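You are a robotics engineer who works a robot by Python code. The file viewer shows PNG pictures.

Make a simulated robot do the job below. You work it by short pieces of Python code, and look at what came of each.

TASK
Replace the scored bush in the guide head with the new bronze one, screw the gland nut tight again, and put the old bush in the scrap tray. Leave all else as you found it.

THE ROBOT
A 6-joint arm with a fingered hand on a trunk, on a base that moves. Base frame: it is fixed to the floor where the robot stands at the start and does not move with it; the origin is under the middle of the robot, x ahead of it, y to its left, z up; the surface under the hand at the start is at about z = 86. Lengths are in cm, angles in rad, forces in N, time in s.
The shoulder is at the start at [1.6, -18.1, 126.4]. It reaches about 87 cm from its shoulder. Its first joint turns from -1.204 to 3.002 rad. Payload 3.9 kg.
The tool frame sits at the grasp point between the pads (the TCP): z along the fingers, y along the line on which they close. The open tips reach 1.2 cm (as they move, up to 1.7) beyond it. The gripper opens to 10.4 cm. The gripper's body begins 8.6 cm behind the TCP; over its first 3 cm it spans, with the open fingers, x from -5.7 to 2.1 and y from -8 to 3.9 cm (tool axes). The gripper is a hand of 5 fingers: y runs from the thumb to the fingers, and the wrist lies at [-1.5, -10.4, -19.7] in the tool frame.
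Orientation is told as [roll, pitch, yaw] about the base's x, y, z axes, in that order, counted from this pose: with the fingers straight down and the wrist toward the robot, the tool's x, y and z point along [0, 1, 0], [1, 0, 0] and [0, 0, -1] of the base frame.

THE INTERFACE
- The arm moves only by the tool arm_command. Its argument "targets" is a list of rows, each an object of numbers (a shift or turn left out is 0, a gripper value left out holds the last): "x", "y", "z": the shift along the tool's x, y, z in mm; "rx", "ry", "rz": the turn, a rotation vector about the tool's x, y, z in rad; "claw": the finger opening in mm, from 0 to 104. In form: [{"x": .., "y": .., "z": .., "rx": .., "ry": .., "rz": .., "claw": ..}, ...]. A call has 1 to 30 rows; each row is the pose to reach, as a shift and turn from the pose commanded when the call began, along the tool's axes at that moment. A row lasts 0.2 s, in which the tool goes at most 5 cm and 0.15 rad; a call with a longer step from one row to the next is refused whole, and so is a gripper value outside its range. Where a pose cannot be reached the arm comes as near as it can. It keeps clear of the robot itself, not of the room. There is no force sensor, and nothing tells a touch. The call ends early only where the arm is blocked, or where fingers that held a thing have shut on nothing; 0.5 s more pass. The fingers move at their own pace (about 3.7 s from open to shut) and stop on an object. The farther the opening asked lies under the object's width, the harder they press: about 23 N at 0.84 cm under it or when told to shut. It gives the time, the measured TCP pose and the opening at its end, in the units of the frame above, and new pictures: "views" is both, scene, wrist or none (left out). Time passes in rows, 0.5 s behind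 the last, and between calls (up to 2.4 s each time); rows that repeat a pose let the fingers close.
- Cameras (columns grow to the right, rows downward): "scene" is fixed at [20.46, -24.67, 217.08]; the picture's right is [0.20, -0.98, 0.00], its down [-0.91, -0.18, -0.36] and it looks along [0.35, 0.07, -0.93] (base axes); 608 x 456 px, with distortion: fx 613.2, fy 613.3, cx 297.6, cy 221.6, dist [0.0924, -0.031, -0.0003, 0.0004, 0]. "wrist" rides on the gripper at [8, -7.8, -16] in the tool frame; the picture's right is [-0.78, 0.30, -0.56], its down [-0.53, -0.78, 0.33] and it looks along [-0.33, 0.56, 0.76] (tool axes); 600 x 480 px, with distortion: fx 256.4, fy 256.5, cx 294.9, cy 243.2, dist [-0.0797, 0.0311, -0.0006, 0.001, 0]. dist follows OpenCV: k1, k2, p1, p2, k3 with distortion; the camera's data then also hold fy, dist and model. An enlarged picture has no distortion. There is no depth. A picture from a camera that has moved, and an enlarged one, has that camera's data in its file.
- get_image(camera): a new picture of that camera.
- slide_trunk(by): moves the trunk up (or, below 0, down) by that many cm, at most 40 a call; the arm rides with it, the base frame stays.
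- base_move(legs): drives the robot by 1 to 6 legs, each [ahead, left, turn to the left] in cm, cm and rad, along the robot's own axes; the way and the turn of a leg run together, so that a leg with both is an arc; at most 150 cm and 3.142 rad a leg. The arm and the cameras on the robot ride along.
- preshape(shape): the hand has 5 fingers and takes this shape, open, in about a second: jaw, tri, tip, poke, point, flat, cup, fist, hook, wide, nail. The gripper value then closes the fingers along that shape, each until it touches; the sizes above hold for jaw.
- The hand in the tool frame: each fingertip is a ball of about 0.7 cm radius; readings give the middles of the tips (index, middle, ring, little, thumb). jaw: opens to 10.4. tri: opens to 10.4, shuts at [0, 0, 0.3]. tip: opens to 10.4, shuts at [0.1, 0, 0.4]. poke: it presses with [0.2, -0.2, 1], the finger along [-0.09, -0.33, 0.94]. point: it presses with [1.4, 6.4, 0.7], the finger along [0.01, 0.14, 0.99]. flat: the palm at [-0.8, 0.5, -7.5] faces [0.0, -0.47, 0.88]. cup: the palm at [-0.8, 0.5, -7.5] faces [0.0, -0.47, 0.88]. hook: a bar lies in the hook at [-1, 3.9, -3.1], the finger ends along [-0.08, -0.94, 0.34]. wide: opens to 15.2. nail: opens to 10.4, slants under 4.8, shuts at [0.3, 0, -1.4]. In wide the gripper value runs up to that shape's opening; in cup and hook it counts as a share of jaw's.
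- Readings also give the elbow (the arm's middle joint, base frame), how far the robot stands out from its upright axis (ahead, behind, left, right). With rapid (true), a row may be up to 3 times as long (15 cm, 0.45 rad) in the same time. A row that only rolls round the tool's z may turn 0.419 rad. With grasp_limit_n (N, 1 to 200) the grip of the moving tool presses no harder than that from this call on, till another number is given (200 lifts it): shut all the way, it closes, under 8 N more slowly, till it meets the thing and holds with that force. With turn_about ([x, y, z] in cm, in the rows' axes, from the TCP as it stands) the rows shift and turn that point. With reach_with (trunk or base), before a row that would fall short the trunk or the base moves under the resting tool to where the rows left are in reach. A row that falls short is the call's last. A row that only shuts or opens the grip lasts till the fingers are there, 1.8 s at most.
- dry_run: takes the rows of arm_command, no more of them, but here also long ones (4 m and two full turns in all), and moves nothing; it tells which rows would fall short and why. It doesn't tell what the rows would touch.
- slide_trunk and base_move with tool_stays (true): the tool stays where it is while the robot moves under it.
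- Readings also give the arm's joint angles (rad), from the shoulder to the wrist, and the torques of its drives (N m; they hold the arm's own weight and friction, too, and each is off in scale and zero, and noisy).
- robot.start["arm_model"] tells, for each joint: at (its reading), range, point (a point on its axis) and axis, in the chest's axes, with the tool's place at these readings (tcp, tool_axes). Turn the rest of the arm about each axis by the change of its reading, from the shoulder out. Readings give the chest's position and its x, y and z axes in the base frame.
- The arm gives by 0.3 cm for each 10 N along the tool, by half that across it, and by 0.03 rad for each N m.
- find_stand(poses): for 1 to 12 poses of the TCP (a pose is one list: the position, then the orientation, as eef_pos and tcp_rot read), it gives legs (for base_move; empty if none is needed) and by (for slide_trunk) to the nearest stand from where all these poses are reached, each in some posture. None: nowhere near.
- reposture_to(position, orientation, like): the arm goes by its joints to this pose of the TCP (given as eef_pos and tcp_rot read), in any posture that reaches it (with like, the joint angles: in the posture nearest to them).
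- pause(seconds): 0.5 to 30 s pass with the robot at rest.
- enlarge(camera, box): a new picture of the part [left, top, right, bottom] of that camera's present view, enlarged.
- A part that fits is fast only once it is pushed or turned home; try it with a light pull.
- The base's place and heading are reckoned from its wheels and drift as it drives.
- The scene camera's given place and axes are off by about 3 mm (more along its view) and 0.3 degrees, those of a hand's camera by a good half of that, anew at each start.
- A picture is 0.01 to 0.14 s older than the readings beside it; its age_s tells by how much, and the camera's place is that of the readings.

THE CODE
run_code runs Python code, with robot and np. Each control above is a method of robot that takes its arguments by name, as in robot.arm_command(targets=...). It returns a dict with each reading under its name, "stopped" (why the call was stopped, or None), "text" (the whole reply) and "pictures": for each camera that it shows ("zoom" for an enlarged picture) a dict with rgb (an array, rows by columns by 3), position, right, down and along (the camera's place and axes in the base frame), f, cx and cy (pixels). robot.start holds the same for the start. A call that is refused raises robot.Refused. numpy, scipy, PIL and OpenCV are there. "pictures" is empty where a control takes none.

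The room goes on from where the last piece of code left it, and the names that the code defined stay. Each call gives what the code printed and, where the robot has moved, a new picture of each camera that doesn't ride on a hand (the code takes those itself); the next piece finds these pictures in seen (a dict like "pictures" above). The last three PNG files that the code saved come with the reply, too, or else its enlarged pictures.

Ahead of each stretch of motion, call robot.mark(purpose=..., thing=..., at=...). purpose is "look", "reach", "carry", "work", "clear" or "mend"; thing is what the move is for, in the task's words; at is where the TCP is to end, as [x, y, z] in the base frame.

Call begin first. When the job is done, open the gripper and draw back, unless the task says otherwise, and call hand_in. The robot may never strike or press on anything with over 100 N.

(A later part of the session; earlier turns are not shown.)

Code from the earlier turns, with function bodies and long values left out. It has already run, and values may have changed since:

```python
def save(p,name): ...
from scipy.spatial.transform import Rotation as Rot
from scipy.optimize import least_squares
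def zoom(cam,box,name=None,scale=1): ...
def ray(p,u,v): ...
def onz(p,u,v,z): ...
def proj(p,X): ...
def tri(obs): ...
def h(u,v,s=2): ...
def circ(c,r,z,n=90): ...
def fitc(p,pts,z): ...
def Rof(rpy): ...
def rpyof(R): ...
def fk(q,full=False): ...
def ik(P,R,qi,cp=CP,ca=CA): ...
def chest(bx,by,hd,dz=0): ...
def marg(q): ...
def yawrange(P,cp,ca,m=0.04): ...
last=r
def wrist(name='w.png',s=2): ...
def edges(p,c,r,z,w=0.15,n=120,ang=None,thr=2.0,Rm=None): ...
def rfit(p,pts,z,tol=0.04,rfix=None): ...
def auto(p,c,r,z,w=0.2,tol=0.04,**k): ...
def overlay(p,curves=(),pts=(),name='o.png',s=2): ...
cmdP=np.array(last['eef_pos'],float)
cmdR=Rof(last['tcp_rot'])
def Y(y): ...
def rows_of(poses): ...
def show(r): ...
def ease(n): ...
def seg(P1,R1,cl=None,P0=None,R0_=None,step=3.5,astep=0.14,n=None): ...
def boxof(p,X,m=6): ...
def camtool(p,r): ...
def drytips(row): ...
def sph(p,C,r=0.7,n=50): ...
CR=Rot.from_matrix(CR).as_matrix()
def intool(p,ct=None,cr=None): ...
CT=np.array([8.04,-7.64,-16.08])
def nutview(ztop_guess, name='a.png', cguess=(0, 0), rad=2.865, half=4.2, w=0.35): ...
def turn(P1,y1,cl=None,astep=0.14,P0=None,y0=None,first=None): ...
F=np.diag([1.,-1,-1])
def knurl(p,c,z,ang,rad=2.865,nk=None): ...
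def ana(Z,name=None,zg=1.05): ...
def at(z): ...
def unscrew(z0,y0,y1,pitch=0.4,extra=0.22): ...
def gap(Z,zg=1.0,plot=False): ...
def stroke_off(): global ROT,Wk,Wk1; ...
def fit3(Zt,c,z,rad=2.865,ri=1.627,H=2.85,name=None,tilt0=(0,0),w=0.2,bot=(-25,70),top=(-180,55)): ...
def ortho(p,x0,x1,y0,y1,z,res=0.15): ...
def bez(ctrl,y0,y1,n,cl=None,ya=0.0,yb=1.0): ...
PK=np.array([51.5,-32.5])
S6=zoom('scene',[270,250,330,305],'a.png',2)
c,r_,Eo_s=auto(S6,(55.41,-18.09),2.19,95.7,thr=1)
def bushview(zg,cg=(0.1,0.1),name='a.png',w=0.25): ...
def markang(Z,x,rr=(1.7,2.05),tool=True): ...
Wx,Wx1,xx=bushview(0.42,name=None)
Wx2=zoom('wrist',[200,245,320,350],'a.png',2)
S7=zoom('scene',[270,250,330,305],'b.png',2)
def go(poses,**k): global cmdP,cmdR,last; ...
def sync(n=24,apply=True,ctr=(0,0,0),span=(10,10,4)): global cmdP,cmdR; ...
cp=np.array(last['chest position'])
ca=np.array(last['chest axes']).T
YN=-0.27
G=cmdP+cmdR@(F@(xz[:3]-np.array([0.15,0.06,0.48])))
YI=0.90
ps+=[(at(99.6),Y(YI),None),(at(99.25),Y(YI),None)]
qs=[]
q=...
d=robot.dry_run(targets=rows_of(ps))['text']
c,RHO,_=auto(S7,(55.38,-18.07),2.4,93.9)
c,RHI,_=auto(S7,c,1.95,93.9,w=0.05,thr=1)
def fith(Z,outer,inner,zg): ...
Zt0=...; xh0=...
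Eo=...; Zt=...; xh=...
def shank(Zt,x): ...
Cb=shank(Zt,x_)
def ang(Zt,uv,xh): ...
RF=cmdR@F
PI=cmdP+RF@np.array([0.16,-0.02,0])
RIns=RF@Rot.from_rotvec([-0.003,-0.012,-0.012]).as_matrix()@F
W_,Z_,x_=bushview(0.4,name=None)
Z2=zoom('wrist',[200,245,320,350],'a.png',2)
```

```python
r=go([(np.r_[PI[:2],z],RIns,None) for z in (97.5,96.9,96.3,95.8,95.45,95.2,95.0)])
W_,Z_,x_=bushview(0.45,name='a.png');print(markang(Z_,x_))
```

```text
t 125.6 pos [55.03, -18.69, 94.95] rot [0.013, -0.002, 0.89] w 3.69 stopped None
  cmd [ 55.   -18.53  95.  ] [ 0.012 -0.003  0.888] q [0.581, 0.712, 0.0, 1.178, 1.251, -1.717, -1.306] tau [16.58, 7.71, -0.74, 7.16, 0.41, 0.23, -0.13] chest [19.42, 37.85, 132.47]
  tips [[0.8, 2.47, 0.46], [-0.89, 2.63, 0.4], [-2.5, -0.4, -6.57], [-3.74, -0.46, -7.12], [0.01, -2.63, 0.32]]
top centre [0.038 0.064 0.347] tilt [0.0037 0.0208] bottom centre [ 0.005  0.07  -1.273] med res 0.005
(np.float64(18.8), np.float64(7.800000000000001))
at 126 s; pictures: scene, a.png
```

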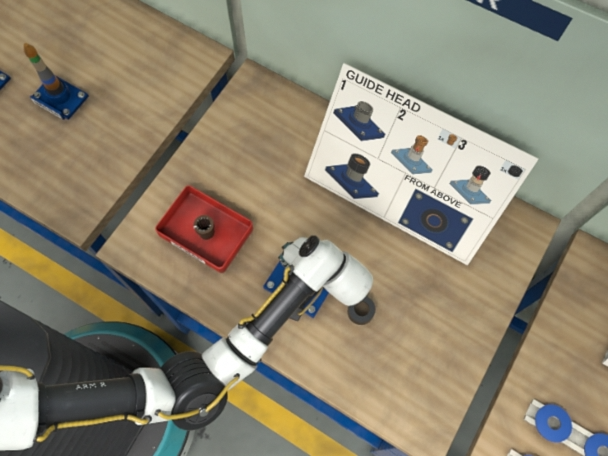

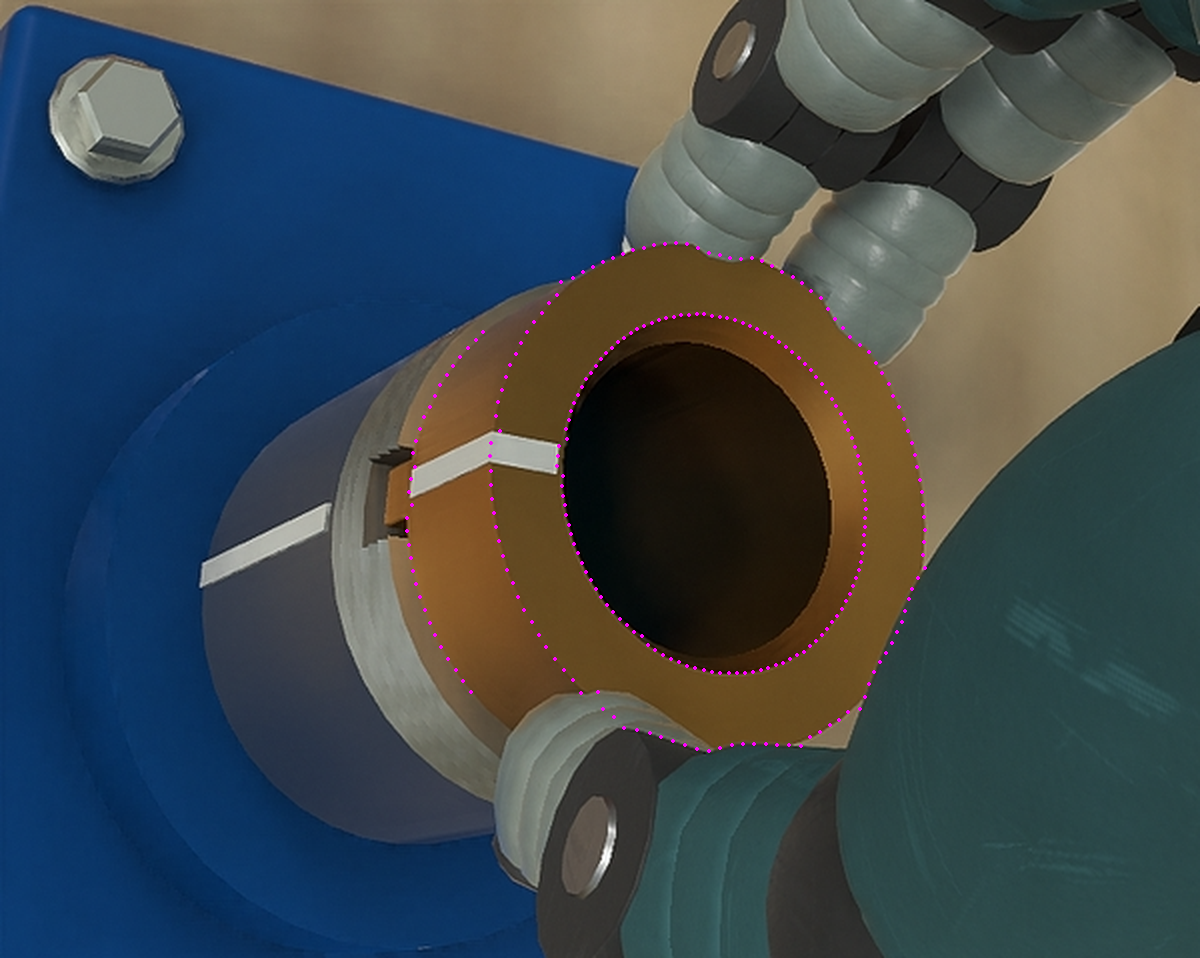

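```python
r=go([(np.r_[PI[:2],94.75],RIns,None)])
W_,Z_,x_=bushview(0.45,name=None)
robot.mark(purpose='clear',thing='new bronze bush',at=np.r_[PI[:2],97.8].tolist())
r=go([(np.r_[PI[:2],95.0],RIns,50),(np.r_[PI[:2],95.0],RIns,62)])
Wseat,Zseat,xseat=bushview(0.45,name='a.png');print(markang(Zseat,xseat))
```

```text
t 126.0 pos [55.03, -18.72, 94.9] rot [0.013, -0.002, 0.89] w 3.66 stopped None
  cmd [ 55.   -18.53  94.75] [ 0.012 -0.003  0.888] q [0.585, 0.71, 0.0, 1.169, 1.25, -1.717, -1.311] tau [15.29, 7.19, -0.77, 5.8, -0.11, 0.24, -0.16] chest [19.44, 37.96, 132.45]
  tips [[0.8, 2.47, 0.46], [-0.92, 2.58, 0.28], [-2.5, -0.4, -6.57], [-3.74, -0.46, -7.12], [0.01, -2.63, 0.32]]
top centre [0.065 0.044 0.408] tilt [0.0026 0.0184] bottom centre [ 0.035  0.048 -1.212] med res 0.005
t 127.4 pos [54.98, -18.64, 95.06] rot [0.013, -0.002, 0.89] w 6.21 stopped None
  cmd [ 55.   -18.53  95.  ] [ 0.012 -0.003  0.888] q [0.576, 0.712, 0.0, 1.182, 1.253, -1.716, -1.304] tau [16.79, 7.74, -0.84, 6.85, 0.13, 0.29, -0.16] chest [19.44, 37.94, 132.44]
  tips [[0.82, 3.82, 0.39], [-0.87, 3.82, 0.44], [-2.48, -0.68, -5.56], [-3.7, -0.76, -6.19], [-0.02, -3.86, 0.31]]
top centre [-0.066  0.098  0.455] tilt [0.0022 0.0187] bottom centre [-0.096  0.102 -1.165] med res 0.004
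(np.float64(18.8), np.float64(7.800000000000001))
at 127 s; pictures: scene, a.png
```

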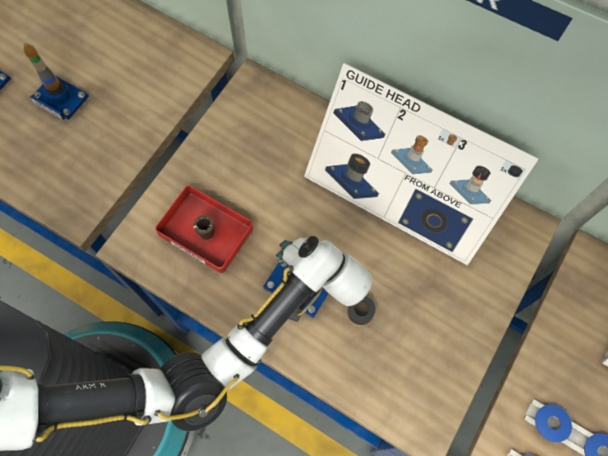

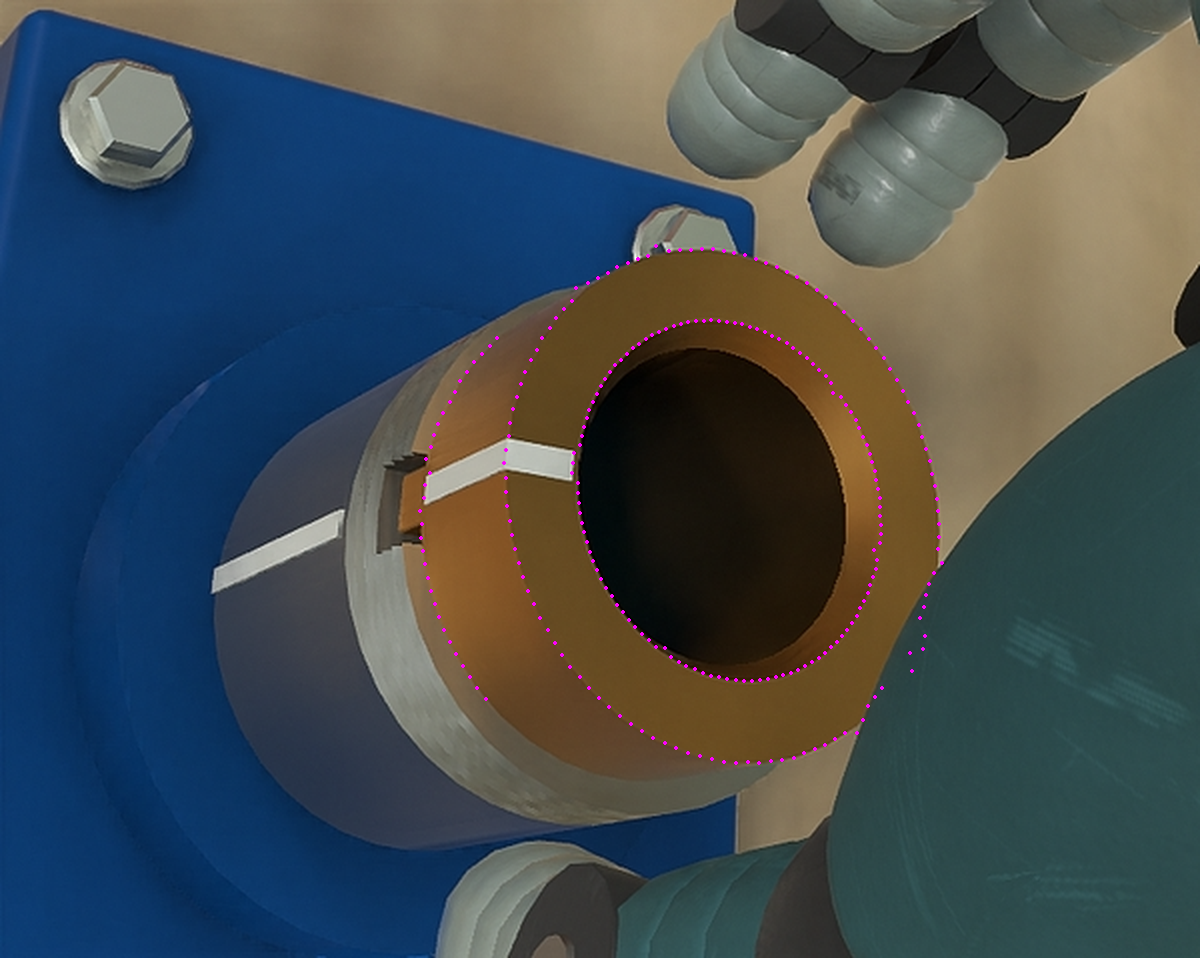

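```python
YP2=0.15
robot.mark(purpose='reach',thing='gland nut',at=[51.5,-32.55,88.2])
ps=[(np.r_[PI[:2],z],Y(0.888),None) for z in (96.0,97.8)]
ps+=bez([np.r_[PI[:2],97.8],np.r_[PI[:2],101.5],np.r_[PK,102.5],np.r_[PK,91.3]],0.888,YP2,9,cl=74)
print(np.array([p[0] for p in ps]).round(1).tolist())
d=robot.dry_run(targets=rows_of(ps+[(np.r_[PK,88.1],Y(YP2),None)]))['text'];print(d)
print(ik(np.r_[PK,88.1],Y(YP2),np.array(last['joint angles']),cp,ca))
if d.startswith('every'):
    r=go(ps)
    Wn_=wrist(None);Zn_=zoom('wrist',[205,225,335,350])
    x=fit3(intool(Zn_,F@CT,F@CR),(0.15,0.1),-1.85,name='a.png',w=0.3,top=(-180,180))
    S8=zoom('scene',[270,250,330,305],'b.png',2)
```

```text
[[55.0, -18.5, 96.0], [55.0, -18.5, 97.8], [54.9, -19.0, 99.0], [54.3, -21.3, 100.1], [53.7, -23.8, 100.3], [53.1, -26.3, 100.0], [52.5, -28.6, 99.0], [52.0, -30.5, 97.3], [51.7, -31.8, 95.1], [51.5, -32.4, 92.6], [51.5, -32.5, 91.3]]
would fall short: row 12 (row 12: the arm is stretched; short by 0.6 cm and 0.0 rad; another posture of the arm reaches the last pose; with reach_with the robot looks for a place from which the rows are in reach)
fingertips at the last pose, as now bent (base frame): [[55.1, -31.1, 87.7], [55.4, -32.9, 87.7], [51.2, -35.1, 93.7], [51.3, -36.3, 94.3], [47.7, -33.1, 87.8]]
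(array([ 0.86628022,  0.74855255,  0.        ,  0.37126493,  1.09765606,
       -1.17000967, -1.32723631]), np.float64(0.018386671083552925))
at 127 s; pictures: scene
```

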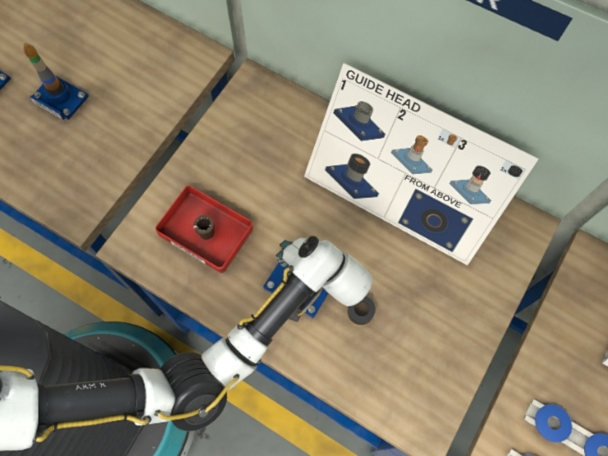

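```python
YP2=-0.25
ps=[(np.r_[PI[:2],z],Y(0.888),None) for z in (96.0,97.8)]
ps+=bez([np.r_[PI[:2],97.8],np.r_[PI[:2],101.0],np.r_[PK,102],np.r_[PK,91.3]],0.888,YP2,9,cl=74)
d=robot.dry_run(targets=rows_of(ps+[(np.r_[PK,88.1],Y(YP2),None)]))['text'];print(d)
if d.startswith('every'):
    r=go(ps)
    Wn_=wrist(None);Zn_=zoom('wrist',[205,225,335,350])
    x=fit3(intool(Zn_,F@CT,F@CR),(0.15,0.1),-1.85,name='a.png',w=0.3,top=(-180,180))
    S8=zoom('scene',[270,250,330,305],'b.png',2)
    c,r_,E=auto(S8,(55.36,-18.04),2.19,95.5,thr=1);print(c,r_,'old',fitc(S6,Eo_s,95.5))
```

```text
every row is in reach
fingertips at the last pose, as now bent (base frame): [[55.4, -32.6, 87.7], [55.0, -34.3, 87.7], [50.2, -34.8, 93.7], [49.8, -35.9, 94.3], [47.7, -31.6, 87.8]]
t 130.1 pos [51.6, -32.64, 91.27] rot [-0.005, -0.001, -0.251] w 7.34 stopped None
  cmd [ 51.5 -32.5  91.3] [ 0.    0.   -0.25] q [0.367, 0.843, 0.0, 1.143, 1.019, -1.035, -0.422] tau [13.52, 10.54, -0.75, 6.83, -0.26, 0.66, -0.16] chest [19.35, 37.85, 132.42]
  tips [[0.92, 4.34, 0.36], [-0.89, 4.36, 0.37], [-2.54, -0.65, -5.47], [-3.62, -0.9, -6.23], [0.05, -4.48, 0.29]]
top centre [ 0.004  0.135 -1.904] tilt [ 0.0133 -0.0114] bottom centre [ 0.036  0.173 -4.754] med res 0.016
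[ 55.40391118 -18.02121626] 2.194679584343221 old (array([ 55.361, -18.037]), np.float64(2.193), np.float64(0.008))
at 130 s; pictures: scene, a.png, b.png
```

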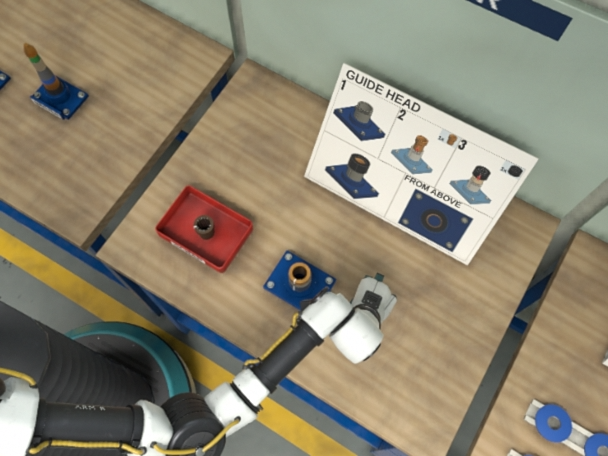

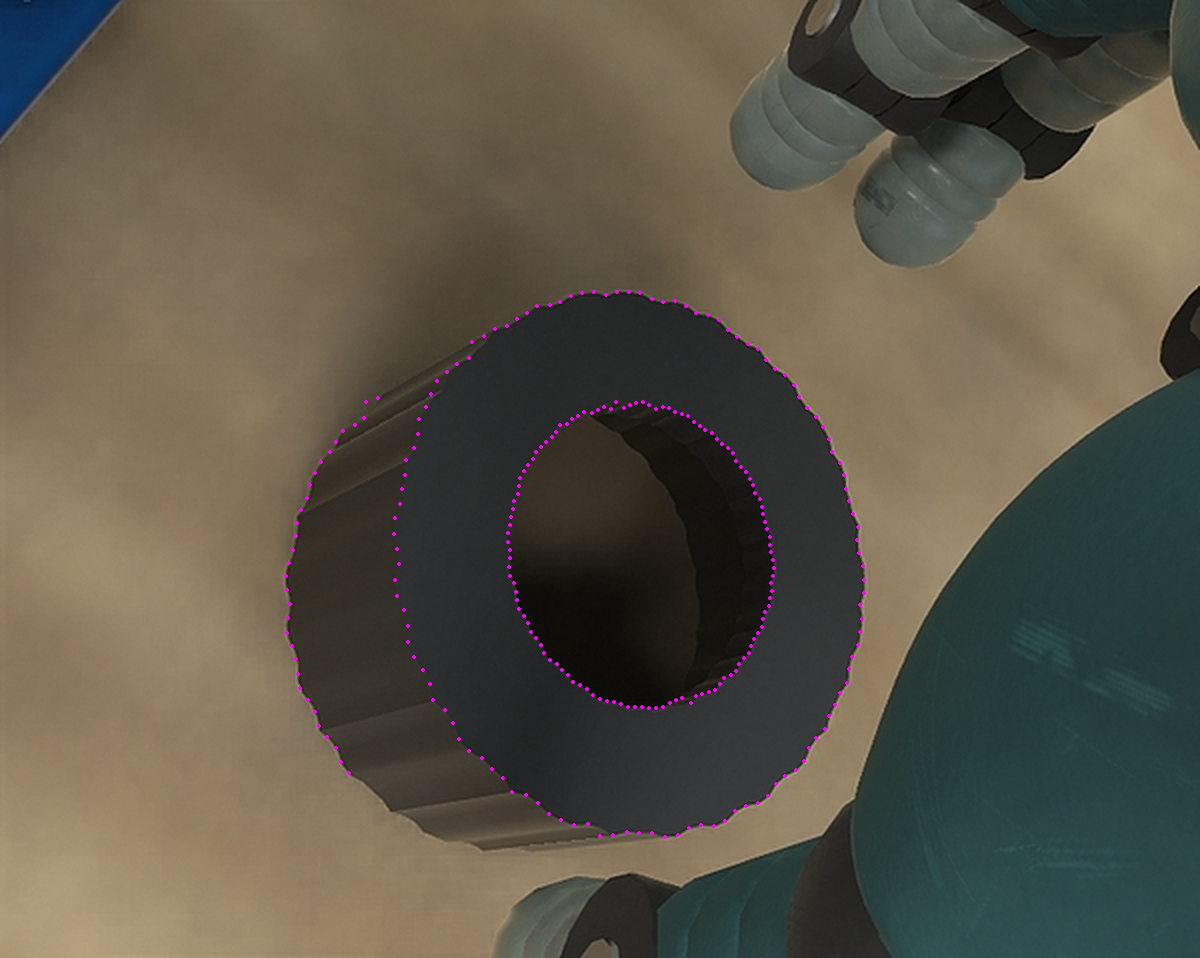

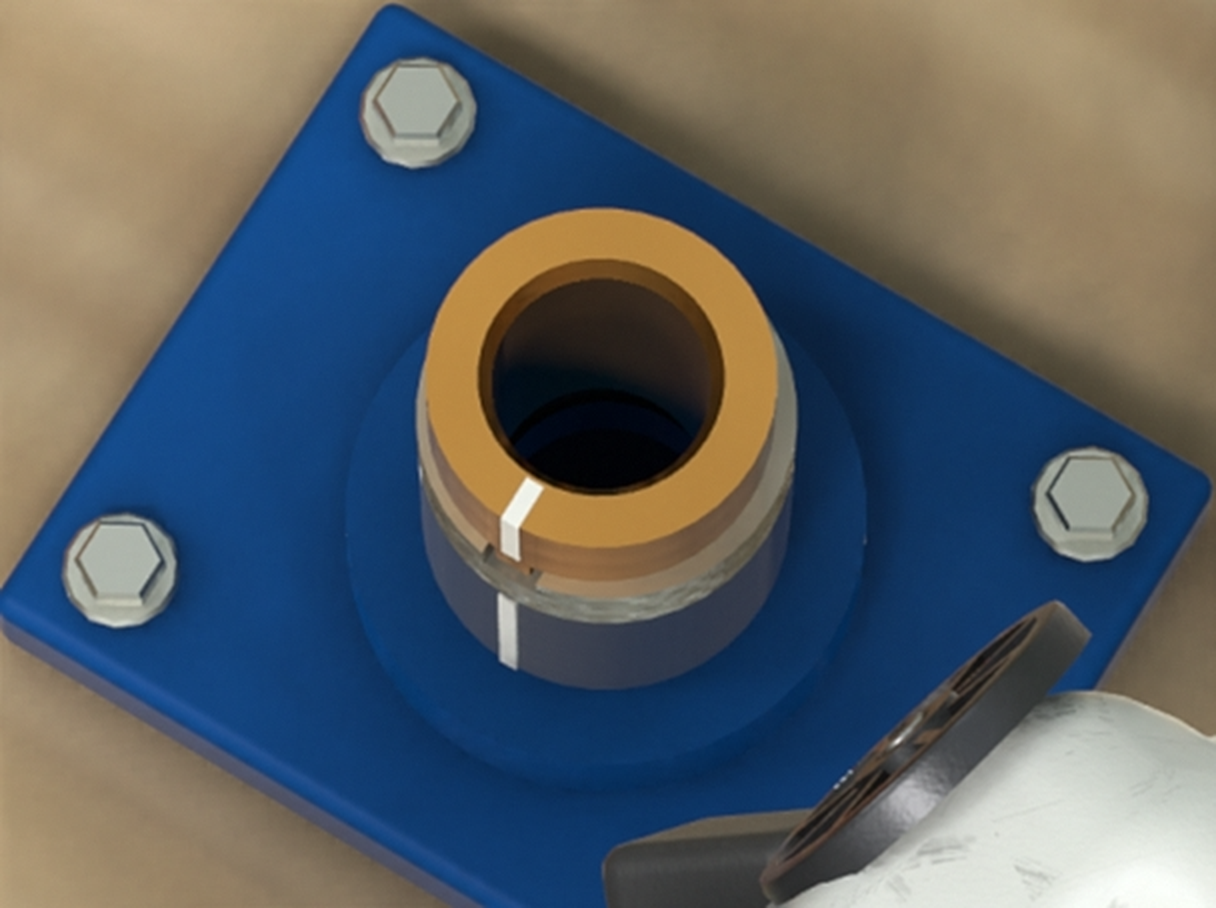

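```python
G=cmdP+cmdR@(F@(x[:3]-np.array([0.17,0.10,1.25])));print(G)
r=go([(G+[0,0,1.8],cmdR,70),(G+[0,0,0.5],cmdR,66),(G,cmdR,64),(G,cmdR,40)],grasp_limit_n=10)
def nv(zg=1.25,name=None):
    W=wrist(None);Z=zoom('wrist',[222,235,332,345]);x=fit3(intool(Z,F@CT,F@CR),(0.15,0.1),zg,name=name,w=0.25);return Z,x
Z_,x=nv()
if not r['stopped'] and 4.7<r['gripper_width']<5.4 and np.linalg.norm(x[:3]-[0.17,0.1,1.25])<0.3:
    robot.mark(purpose='carry',thing='gland nut',at=at(95.45).tolist())
    ps=[(G+[0,0,0.6],cmdR,None),(G+[0,0,2.2],cmdR,None)]
    ps+=bez([G+[0,0,2.2],np.r_[G[:2],103],at(101.8),at(98.6)],YP2,1.03,10)
    ps+=[(at(97.9),Y(1.03),None)]
    print(np.array([p[0] for p in ps]).round(1).tolist())
    d=robot.dry_run(targets=rows_of(ps))['text'];print(d)
    if d.startswith('every'):
        r=go(ps);Z_,x=nv();Z2=zoom('wrist',[200,240,330,350],'a.png',2)
```

```text
[ 51.42503332 -32.65235135  88.14564804]
t 133.0 pos [51.49, -32.66, 88.12] rot [0.0, 0.001, -0.251] w 5.13 stopped None
  cmd [ 51.43 -32.65  88.15] [ 0.    0.   -0.25] q [0.393, 0.798, 0.0, 1.038, 1.016, -0.986, -0.506] tau [15.15, 11.09, -0.71, 6.53, -0.33, 0.62, -0.19] chest [19.36, 37.82, 132.42]
  tips [[0.9, 3.4, 0.3], [-0.9, 3.31, 0.26], [-2.54, -0.5, -6.54], [-3.69, -0.59, -7.01], [0.0, -3.3, 0.35]]
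top centre [0.228 0.085 1.312] tilt [ 0.0132 -0.0071] bottom centre [ 0.248  0.122 -1.538] med res 0.016
[[51.4, -32.7, 88.7], [51.4, -32.7, 90.3], [51.4, -32.6, 91.5], [51.5, -32.2, 93.9], [51.8, -31.3, 96.1], [52.1, -29.9, 98.0], [52.6, -28.1, 99.5], [53.2, -25.9, 100.3], [53.8, -23.6, 100.7], [54.4, -21.3, 100.6], [55.0, -19.2, 99.6], [55.1, -18.6, 98.6], [55.1, -18.6, 97.9]]
every row is in reach
fingertips at the last pose, as now bent (base frame): [[56.1, -15.3, 97.5], [57.6, -16.3, 97.6], [57.0, -20.4, 104.4], [58.0, -21.1, 104.9], [53.4, -21.5, 97.6]]
t 136.1 pos [55.14, -18.73, 98.02] rot [0.0, -0.001, 1.03] w 5.12 stopped None
  cmd [ 55.11 -18.65  97.9 ] [0.   0.   1.03] q [0.67, 0.703, 0.0, 1.147, 1.237, -1.848, -1.405] tau [18.59, 6.64, -0.92, 7.22, 0.32, 0.2, -0.17] chest [19.54, 38.0, 132.38]
  tips [[0.88, 3.31, 0.38], [-0.94, 3.34, 0.42], [-2.49, -0.47, -6.45], [-3.69, -0.59, -7.05], [0.0, -3.3, 0.35]]
top centre [0.231 0.09  1.299] tilt [ 0.0159 -0.0078] bottom centre [ 0.253  0.136 -1.551] med res 0.016
at 136 s; pictures: scene, a.png
```

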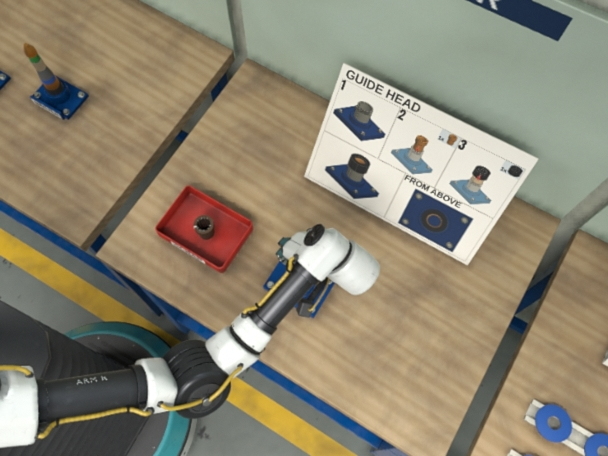

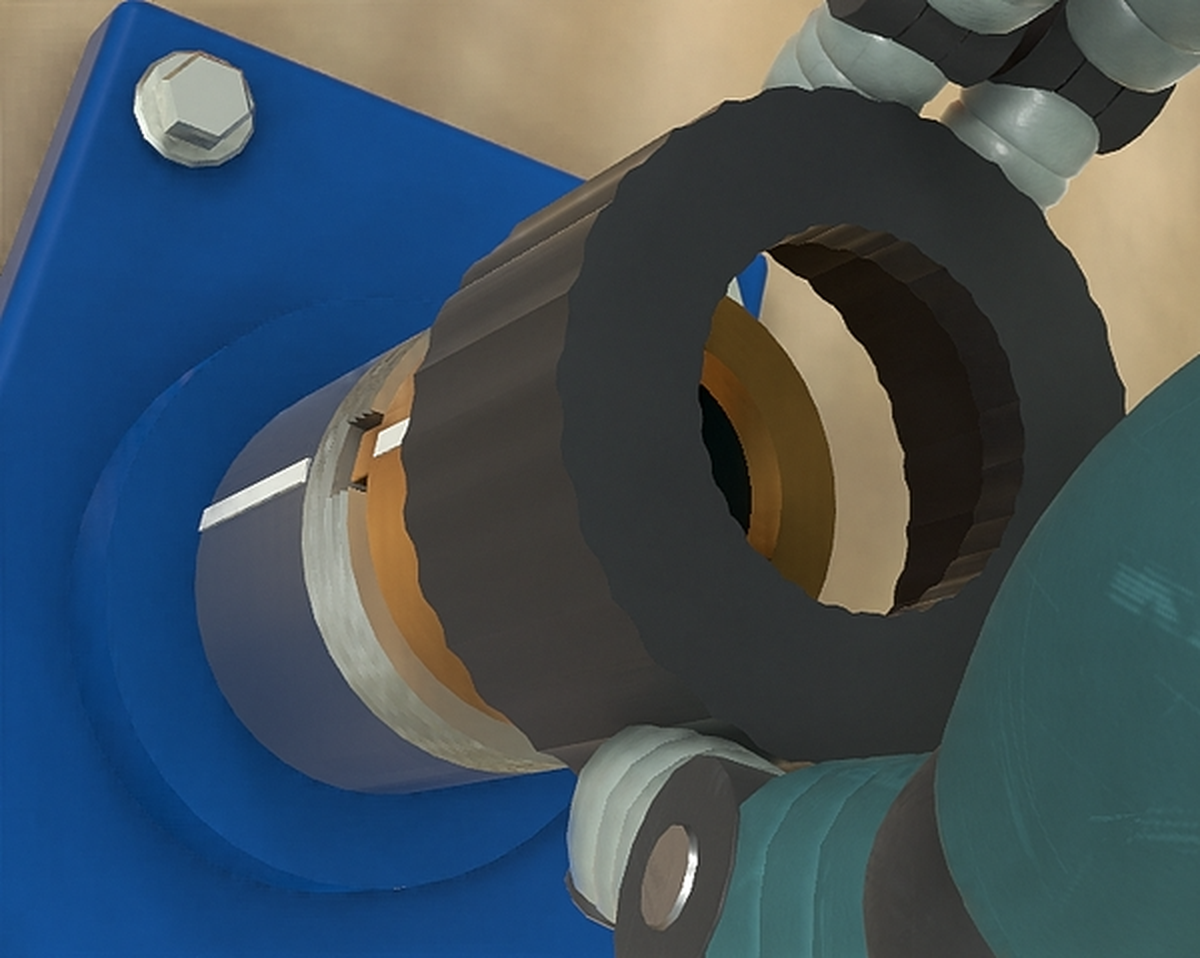

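```python
Zt=intool(Z2,F@CT,F@CR)
A_=[h(*a) for a in [(728,298),(785,352),(820,415),(835,500),(832,555),(822,597)]];B_=[h(*a) for a in [(348,510),(360,590),(400,668),(460,730),(520,757),(390,385)]]
s=least_squares(lambda v:np.r_[[np.linalg.norm(onz(Zt,*a,v[2])[:2]-v[:2])-2.19 for a in A_],[np.linalg.norm(onz(Zt,*a,v[2]-1.62)[:2]-v[:2])-RHO for a in B_]],[0.1,0.1,-2.4])
print(s.x,s.fun.round(2))
off=s.x[:2]-(x[:2]-[0.05,0.05]);print('off',off)
if np.linalg.norm(off)<0.25:
    PN=cmdP+cmdR@F@np.r_[off,0]
    r=go([(np.r_[PN[:2],z],Y(1.04),None) for z in (97.6,97.1,96.6,96.1,95.75,95.5,95.35)])
    Z_,x=nv();W_,Z1_,Ct=nutview(1.25,'a.png');gap(Z1_,1.25);k0=ana(Z1_,None,1.25)
```

```text
[ 1.67756348e-01  2.28477277e-03 -2.65028015e+00] [ 0.03  0.02  0.01 -0.03 -0.02 -0.01  0.02  0.   -0.01  0.02  0.02 -0.05]
off [-0.01293494 -0.03788367]
t 137.9 pos [55.06, -18.83, 95.48] rot [0.002, 0.001, 1.039] w 5.06 stopped None
  cmd [ 55.14 -18.62  95.35] [0.   0.   1.04] q [0.661, 0.677, 0.0, 1.089, 1.201, -1.819, -1.468] tau [18.36, 5.79, -0.61, 6.82, 0.44, 0.33, -0.19] chest [19.53, 37.97, 132.38]
  tips [[0.88, 3.31, 0.38], [-0.86, 3.2, 0.26], [-2.49, -0.47, -6.45], [-3.69, -0.59, -7.05], [0.04, -3.43, 0.37]]
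top centre [0.165 0.189 1.315] tilt [ 0.0095 -0.0096] bottom centre [ 0.193  0.216 -1.534] med res 0.016
in tool [ 0.116 -0.129 -1.205] sd 0.022 74 | by cmd [ 54.975 -18.677  96.555] | by eef [ 54.897 -18.883  96.686] | camtool [  8.03  -7.61 -15.99]
ri 1.623 [(-0.39, 3.5), (0.865, 10.5), (1.385, 10.3)]
knurl (30, np.float64(0.023), np.float64(-4.74)) boss free fit [0.12  0.165] 3.384 37 nut c [0.116 0.129] height over boss [7.382]
at 138 s; pictures: scene, a.png
```

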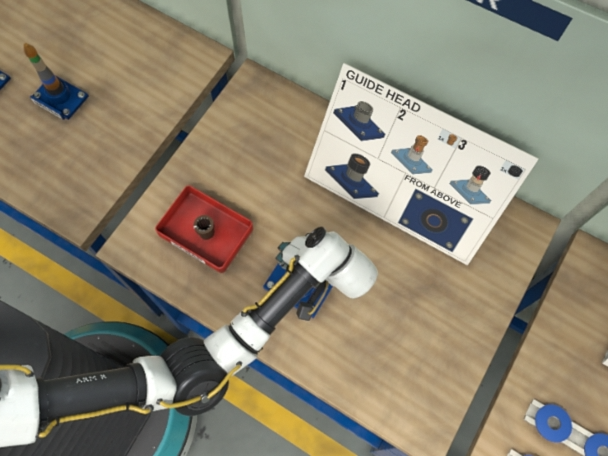

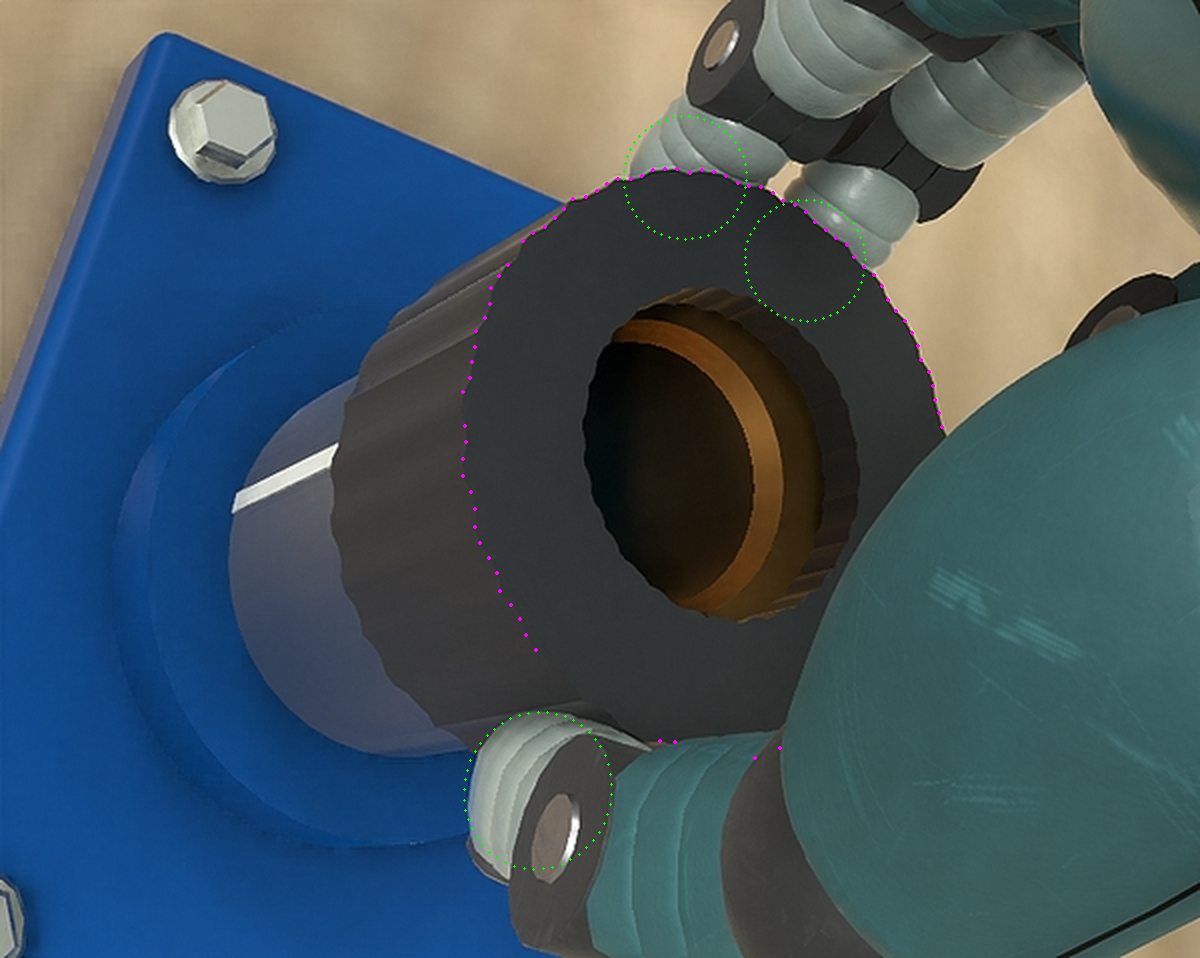

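```python
robot.mark(purpose='work',thing='gland nut',at=at(94.85).tolist())
r=go(turn(at(95.2),-2.08,astep=0.145))
W_,Z1_,Ct=nutview(1.25,'a.png');gap(Z1_,1.25);k1=ana(Z1_,None,1.25)
ON=178.8-((k1[2]-k0[2]+6)%12-6);print(ON)
```

```text
t 142.7 pos [55.21, -18.62, 95.38] rot [0.002, 0.003, -2.075] w 5.08 stopped None
  cmd [ 55.11 -18.65  95.2 ] [ 0.    0.   -2.08] q [0.534, 0.243, 0.0, 1.304, -0.454, -1.869, 1.518] tau [17.52, 3.02, -0.62, 6.5, -0.86, 0.33, -0.11] chest [19.43, 38.21, 132.5]
  tips [[0.88, 3.31, 0.38], [-0.89, 3.28, 0.36], [-2.49, -0.47, -6.45], [-3.69, -0.59, -7.05], [0.0, -3.29, 0.33]]
in tool [ 0.122 -0.092 -1.238] sd 0.02 78 | by cmd [ 55.261 -18.629  96.438] | by eef [ 55.357 -18.6    96.619] | camtool [  7.93  -7.58 -15.98]
ri 1.619 [(-0.38, 12.5), (0.815, 6.7), (1.335, 6.3)]
knurl (30, np.float64(0.021), np.float64(-4.48)) boss free fit [0.089 0.053] 3.394 35 nut c [0.122 0.092] height over boss [7.177]
178.54000000000002
at 143 s; pictures: scene, a.png
```

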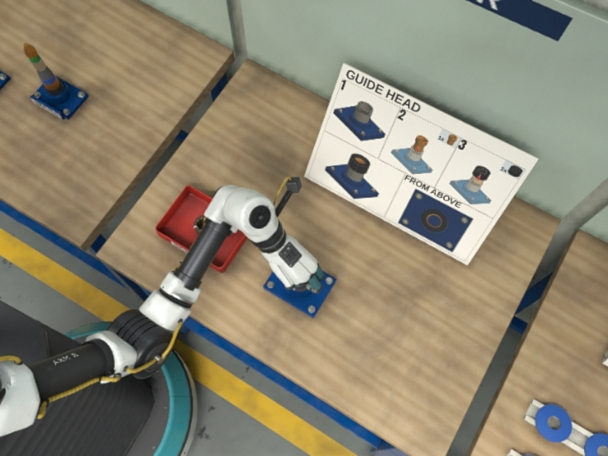

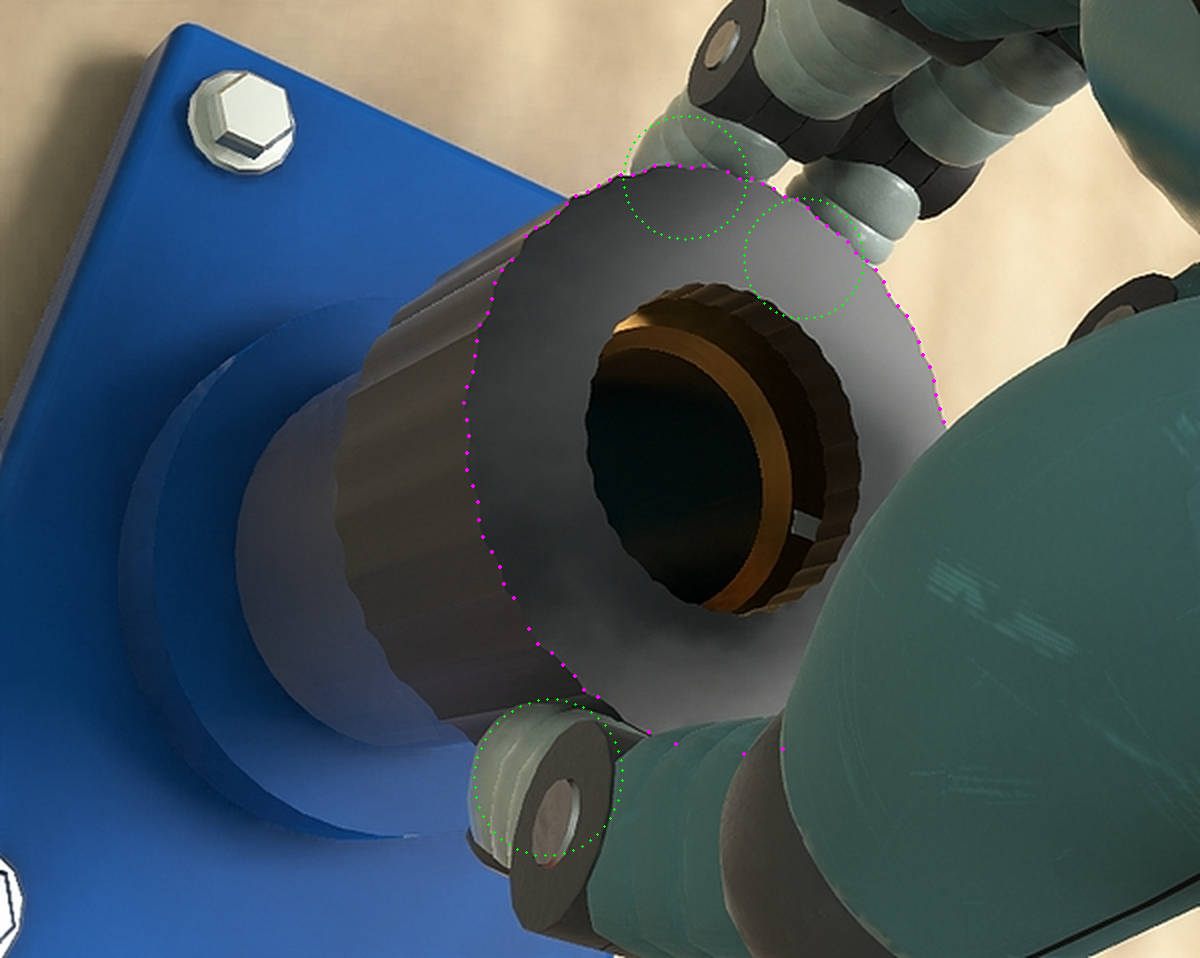

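```python
def stroke_on(y1=-2.08,cl=40,lim=12):
    global ON,k0,k1,Z1_
    z0=95.55-0.2*ON/360
    r=go([(cmdP,cmdR,72)])
    r=go(turn(at(z0),1.05,astep=0.27))
    if r['stopped']: return False
    r=go([(at(z0),Y(1.05),cl)],grasp_limit_n=lim)
    W_,Z1_,Ct=nutview(1.1,None);gap(Z1_,1.1);k0=ana(Z1_,None,1.1)
    if r['stopped'] or not 4.4<last['gripper_width']<5.4: return False
    r=go(turn(at(z0-0.03-0.2*(1.05-y1)/2/np.pi),y1,astep=0.145))
    W_,Z1_,Ct=nutview(1.1,'a.png');gap(Z1_,1.1);k1=ana(Z1_,None,1.1)
    lag=((k1[2]-k0[2]+6)%12-6);ON+=np.degrees(1.05-y1)-lag
    print('ON',ON,'lag',lag,'gap expected',1.412-0.2*ON/360)
    return (not r['stopped']) and abs(lag)<2.5 and last['gripper_width']>4.6
print(stroke_on())
```

```text
t 144.1 pos [55.21, -18.63, 95.35] rot [0.0, 0.002, -2.072] w 7.45 stopped None
  cmd [ 55.11 -18.65  95.2 ] [ 0.    0.   -2.08] q [0.534, 0.243, 0.0, 1.302, -0.457, -1.868, 1.517] tau [18.17, 2.72, -0.66, 7.28, -0.89, 0.21, -0.15] chest [19.43, 38.03, 132.56]
  tips [[0.86, 4.37, 0.44], [-0.89, 4.32, 0.3], [-2.54, -0.67, -5.77], [-3.74, -0.8, -6.21], [0.12, -4.41, 0.22]]
t 147.1 pos [55.05, -18.58, 95.3] rot [0.006, -0.001, 1.055] w 7.45 stopped None
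  cmd [ 55.11 -18.65  95.45] [0.   0.   1.05] q [0.674, 0.672, 0.0, 1.068, 1.196, -1.829, -1.491] tau [17.65, 6.88, -0.81, 6.8, 0.08, 0.17, -0.15] chest [19.47, 37.96, 132.38]
  tips [[0.86, 4.37, 0.44], [-0.89, 4.32, 0.3], [-2.53, -0.73, -5.6], [-3.74, -0.8, -6.21], [0.12, -4.41, 0.22]]
t 148.5 pos [55.04, -18.58, 95.29] rot [0.004, 0.0, 1.05] w 4.92 stopped None
  cmd [ 55.11 -18.65  95.45] [0.   0.   1.05] q [0.674, 0.672, 0.0, 1.07, 1.192, -1.827, -1.485] tau [17.67, 7.94, -0.67, 6.89, -0.02, 0.23, -0.18] chest [19.42, 37.97, 132.38]
  tips [[0.91, 3.13, 0.38], [-0.97, 3.13, 0.36], [-2.42, -0.76, -6.12], [-3.57, -0.78, -6.73], [-0.04, -3.51, 0.29]]
in tool [ 0.129 -0.277 -1.265] sd 0.018 74 | by cmd [ 54.86  -18.826  96.715] | by eef [ 54.795 -18.759  96.555] | camtool [  7.72  -7.86 -16.19]
ri 1.615 [(-0.385, 3.7), (0.765, 11.2), (1.28, 10.9)]
knurl (30, np.float64(0.0193), np.float64(-3.49)) boss free fit [0.07  0.242] 3.392 34 nut c [0.126 0.275] height over boss [7.131]
t 153.4 pos [55.11, -18.74, 95.2] rot [0.004, 0.0, -2.079] w 4.8 stopped None
  cmd [ 55.11 -18.65  95.32] [ 0.    0.   -2.08] q [0.529, 0.243, 0.0, 1.311, -0.459, -1.868, 1.522] tau [18.85, 2.03, -0.8, 7.91, -0.8, 0.1, -0.13] chest [19.47, 38.01, 132.38]
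  tips [[0.91, 3.13, 0.38], [-0.97, 3.13, 0.36], [-2.53, -0.45, -6.62], [-3.64, -0.6, -7.14], [-0.09, -3.39, 0.3]]
in tool [ 0.152 -0.208 -1.197] sd 0.02 78 | by cmd [ 55.344 -18.542  96.518] | by eef [ 55.34  -18.63   96.397] | camtool [  7.88  -7.74 -16.15]
ri 1.62 [(-0.39, 12.0), (0.72, 6.6), (1.235, 6.6)]
knurl (30, np.float64(0.0192), np.float64(-3.17)) boss free fit [0.066 0.17 ] 3.402 35 nut c [0.151 0.208] height over boss [7.085]
ON 357.55578987594765 lag 0.3200000000000003 gap expected 1.2133578945133623
True
at 153 s; pictures: scene, a.png
```

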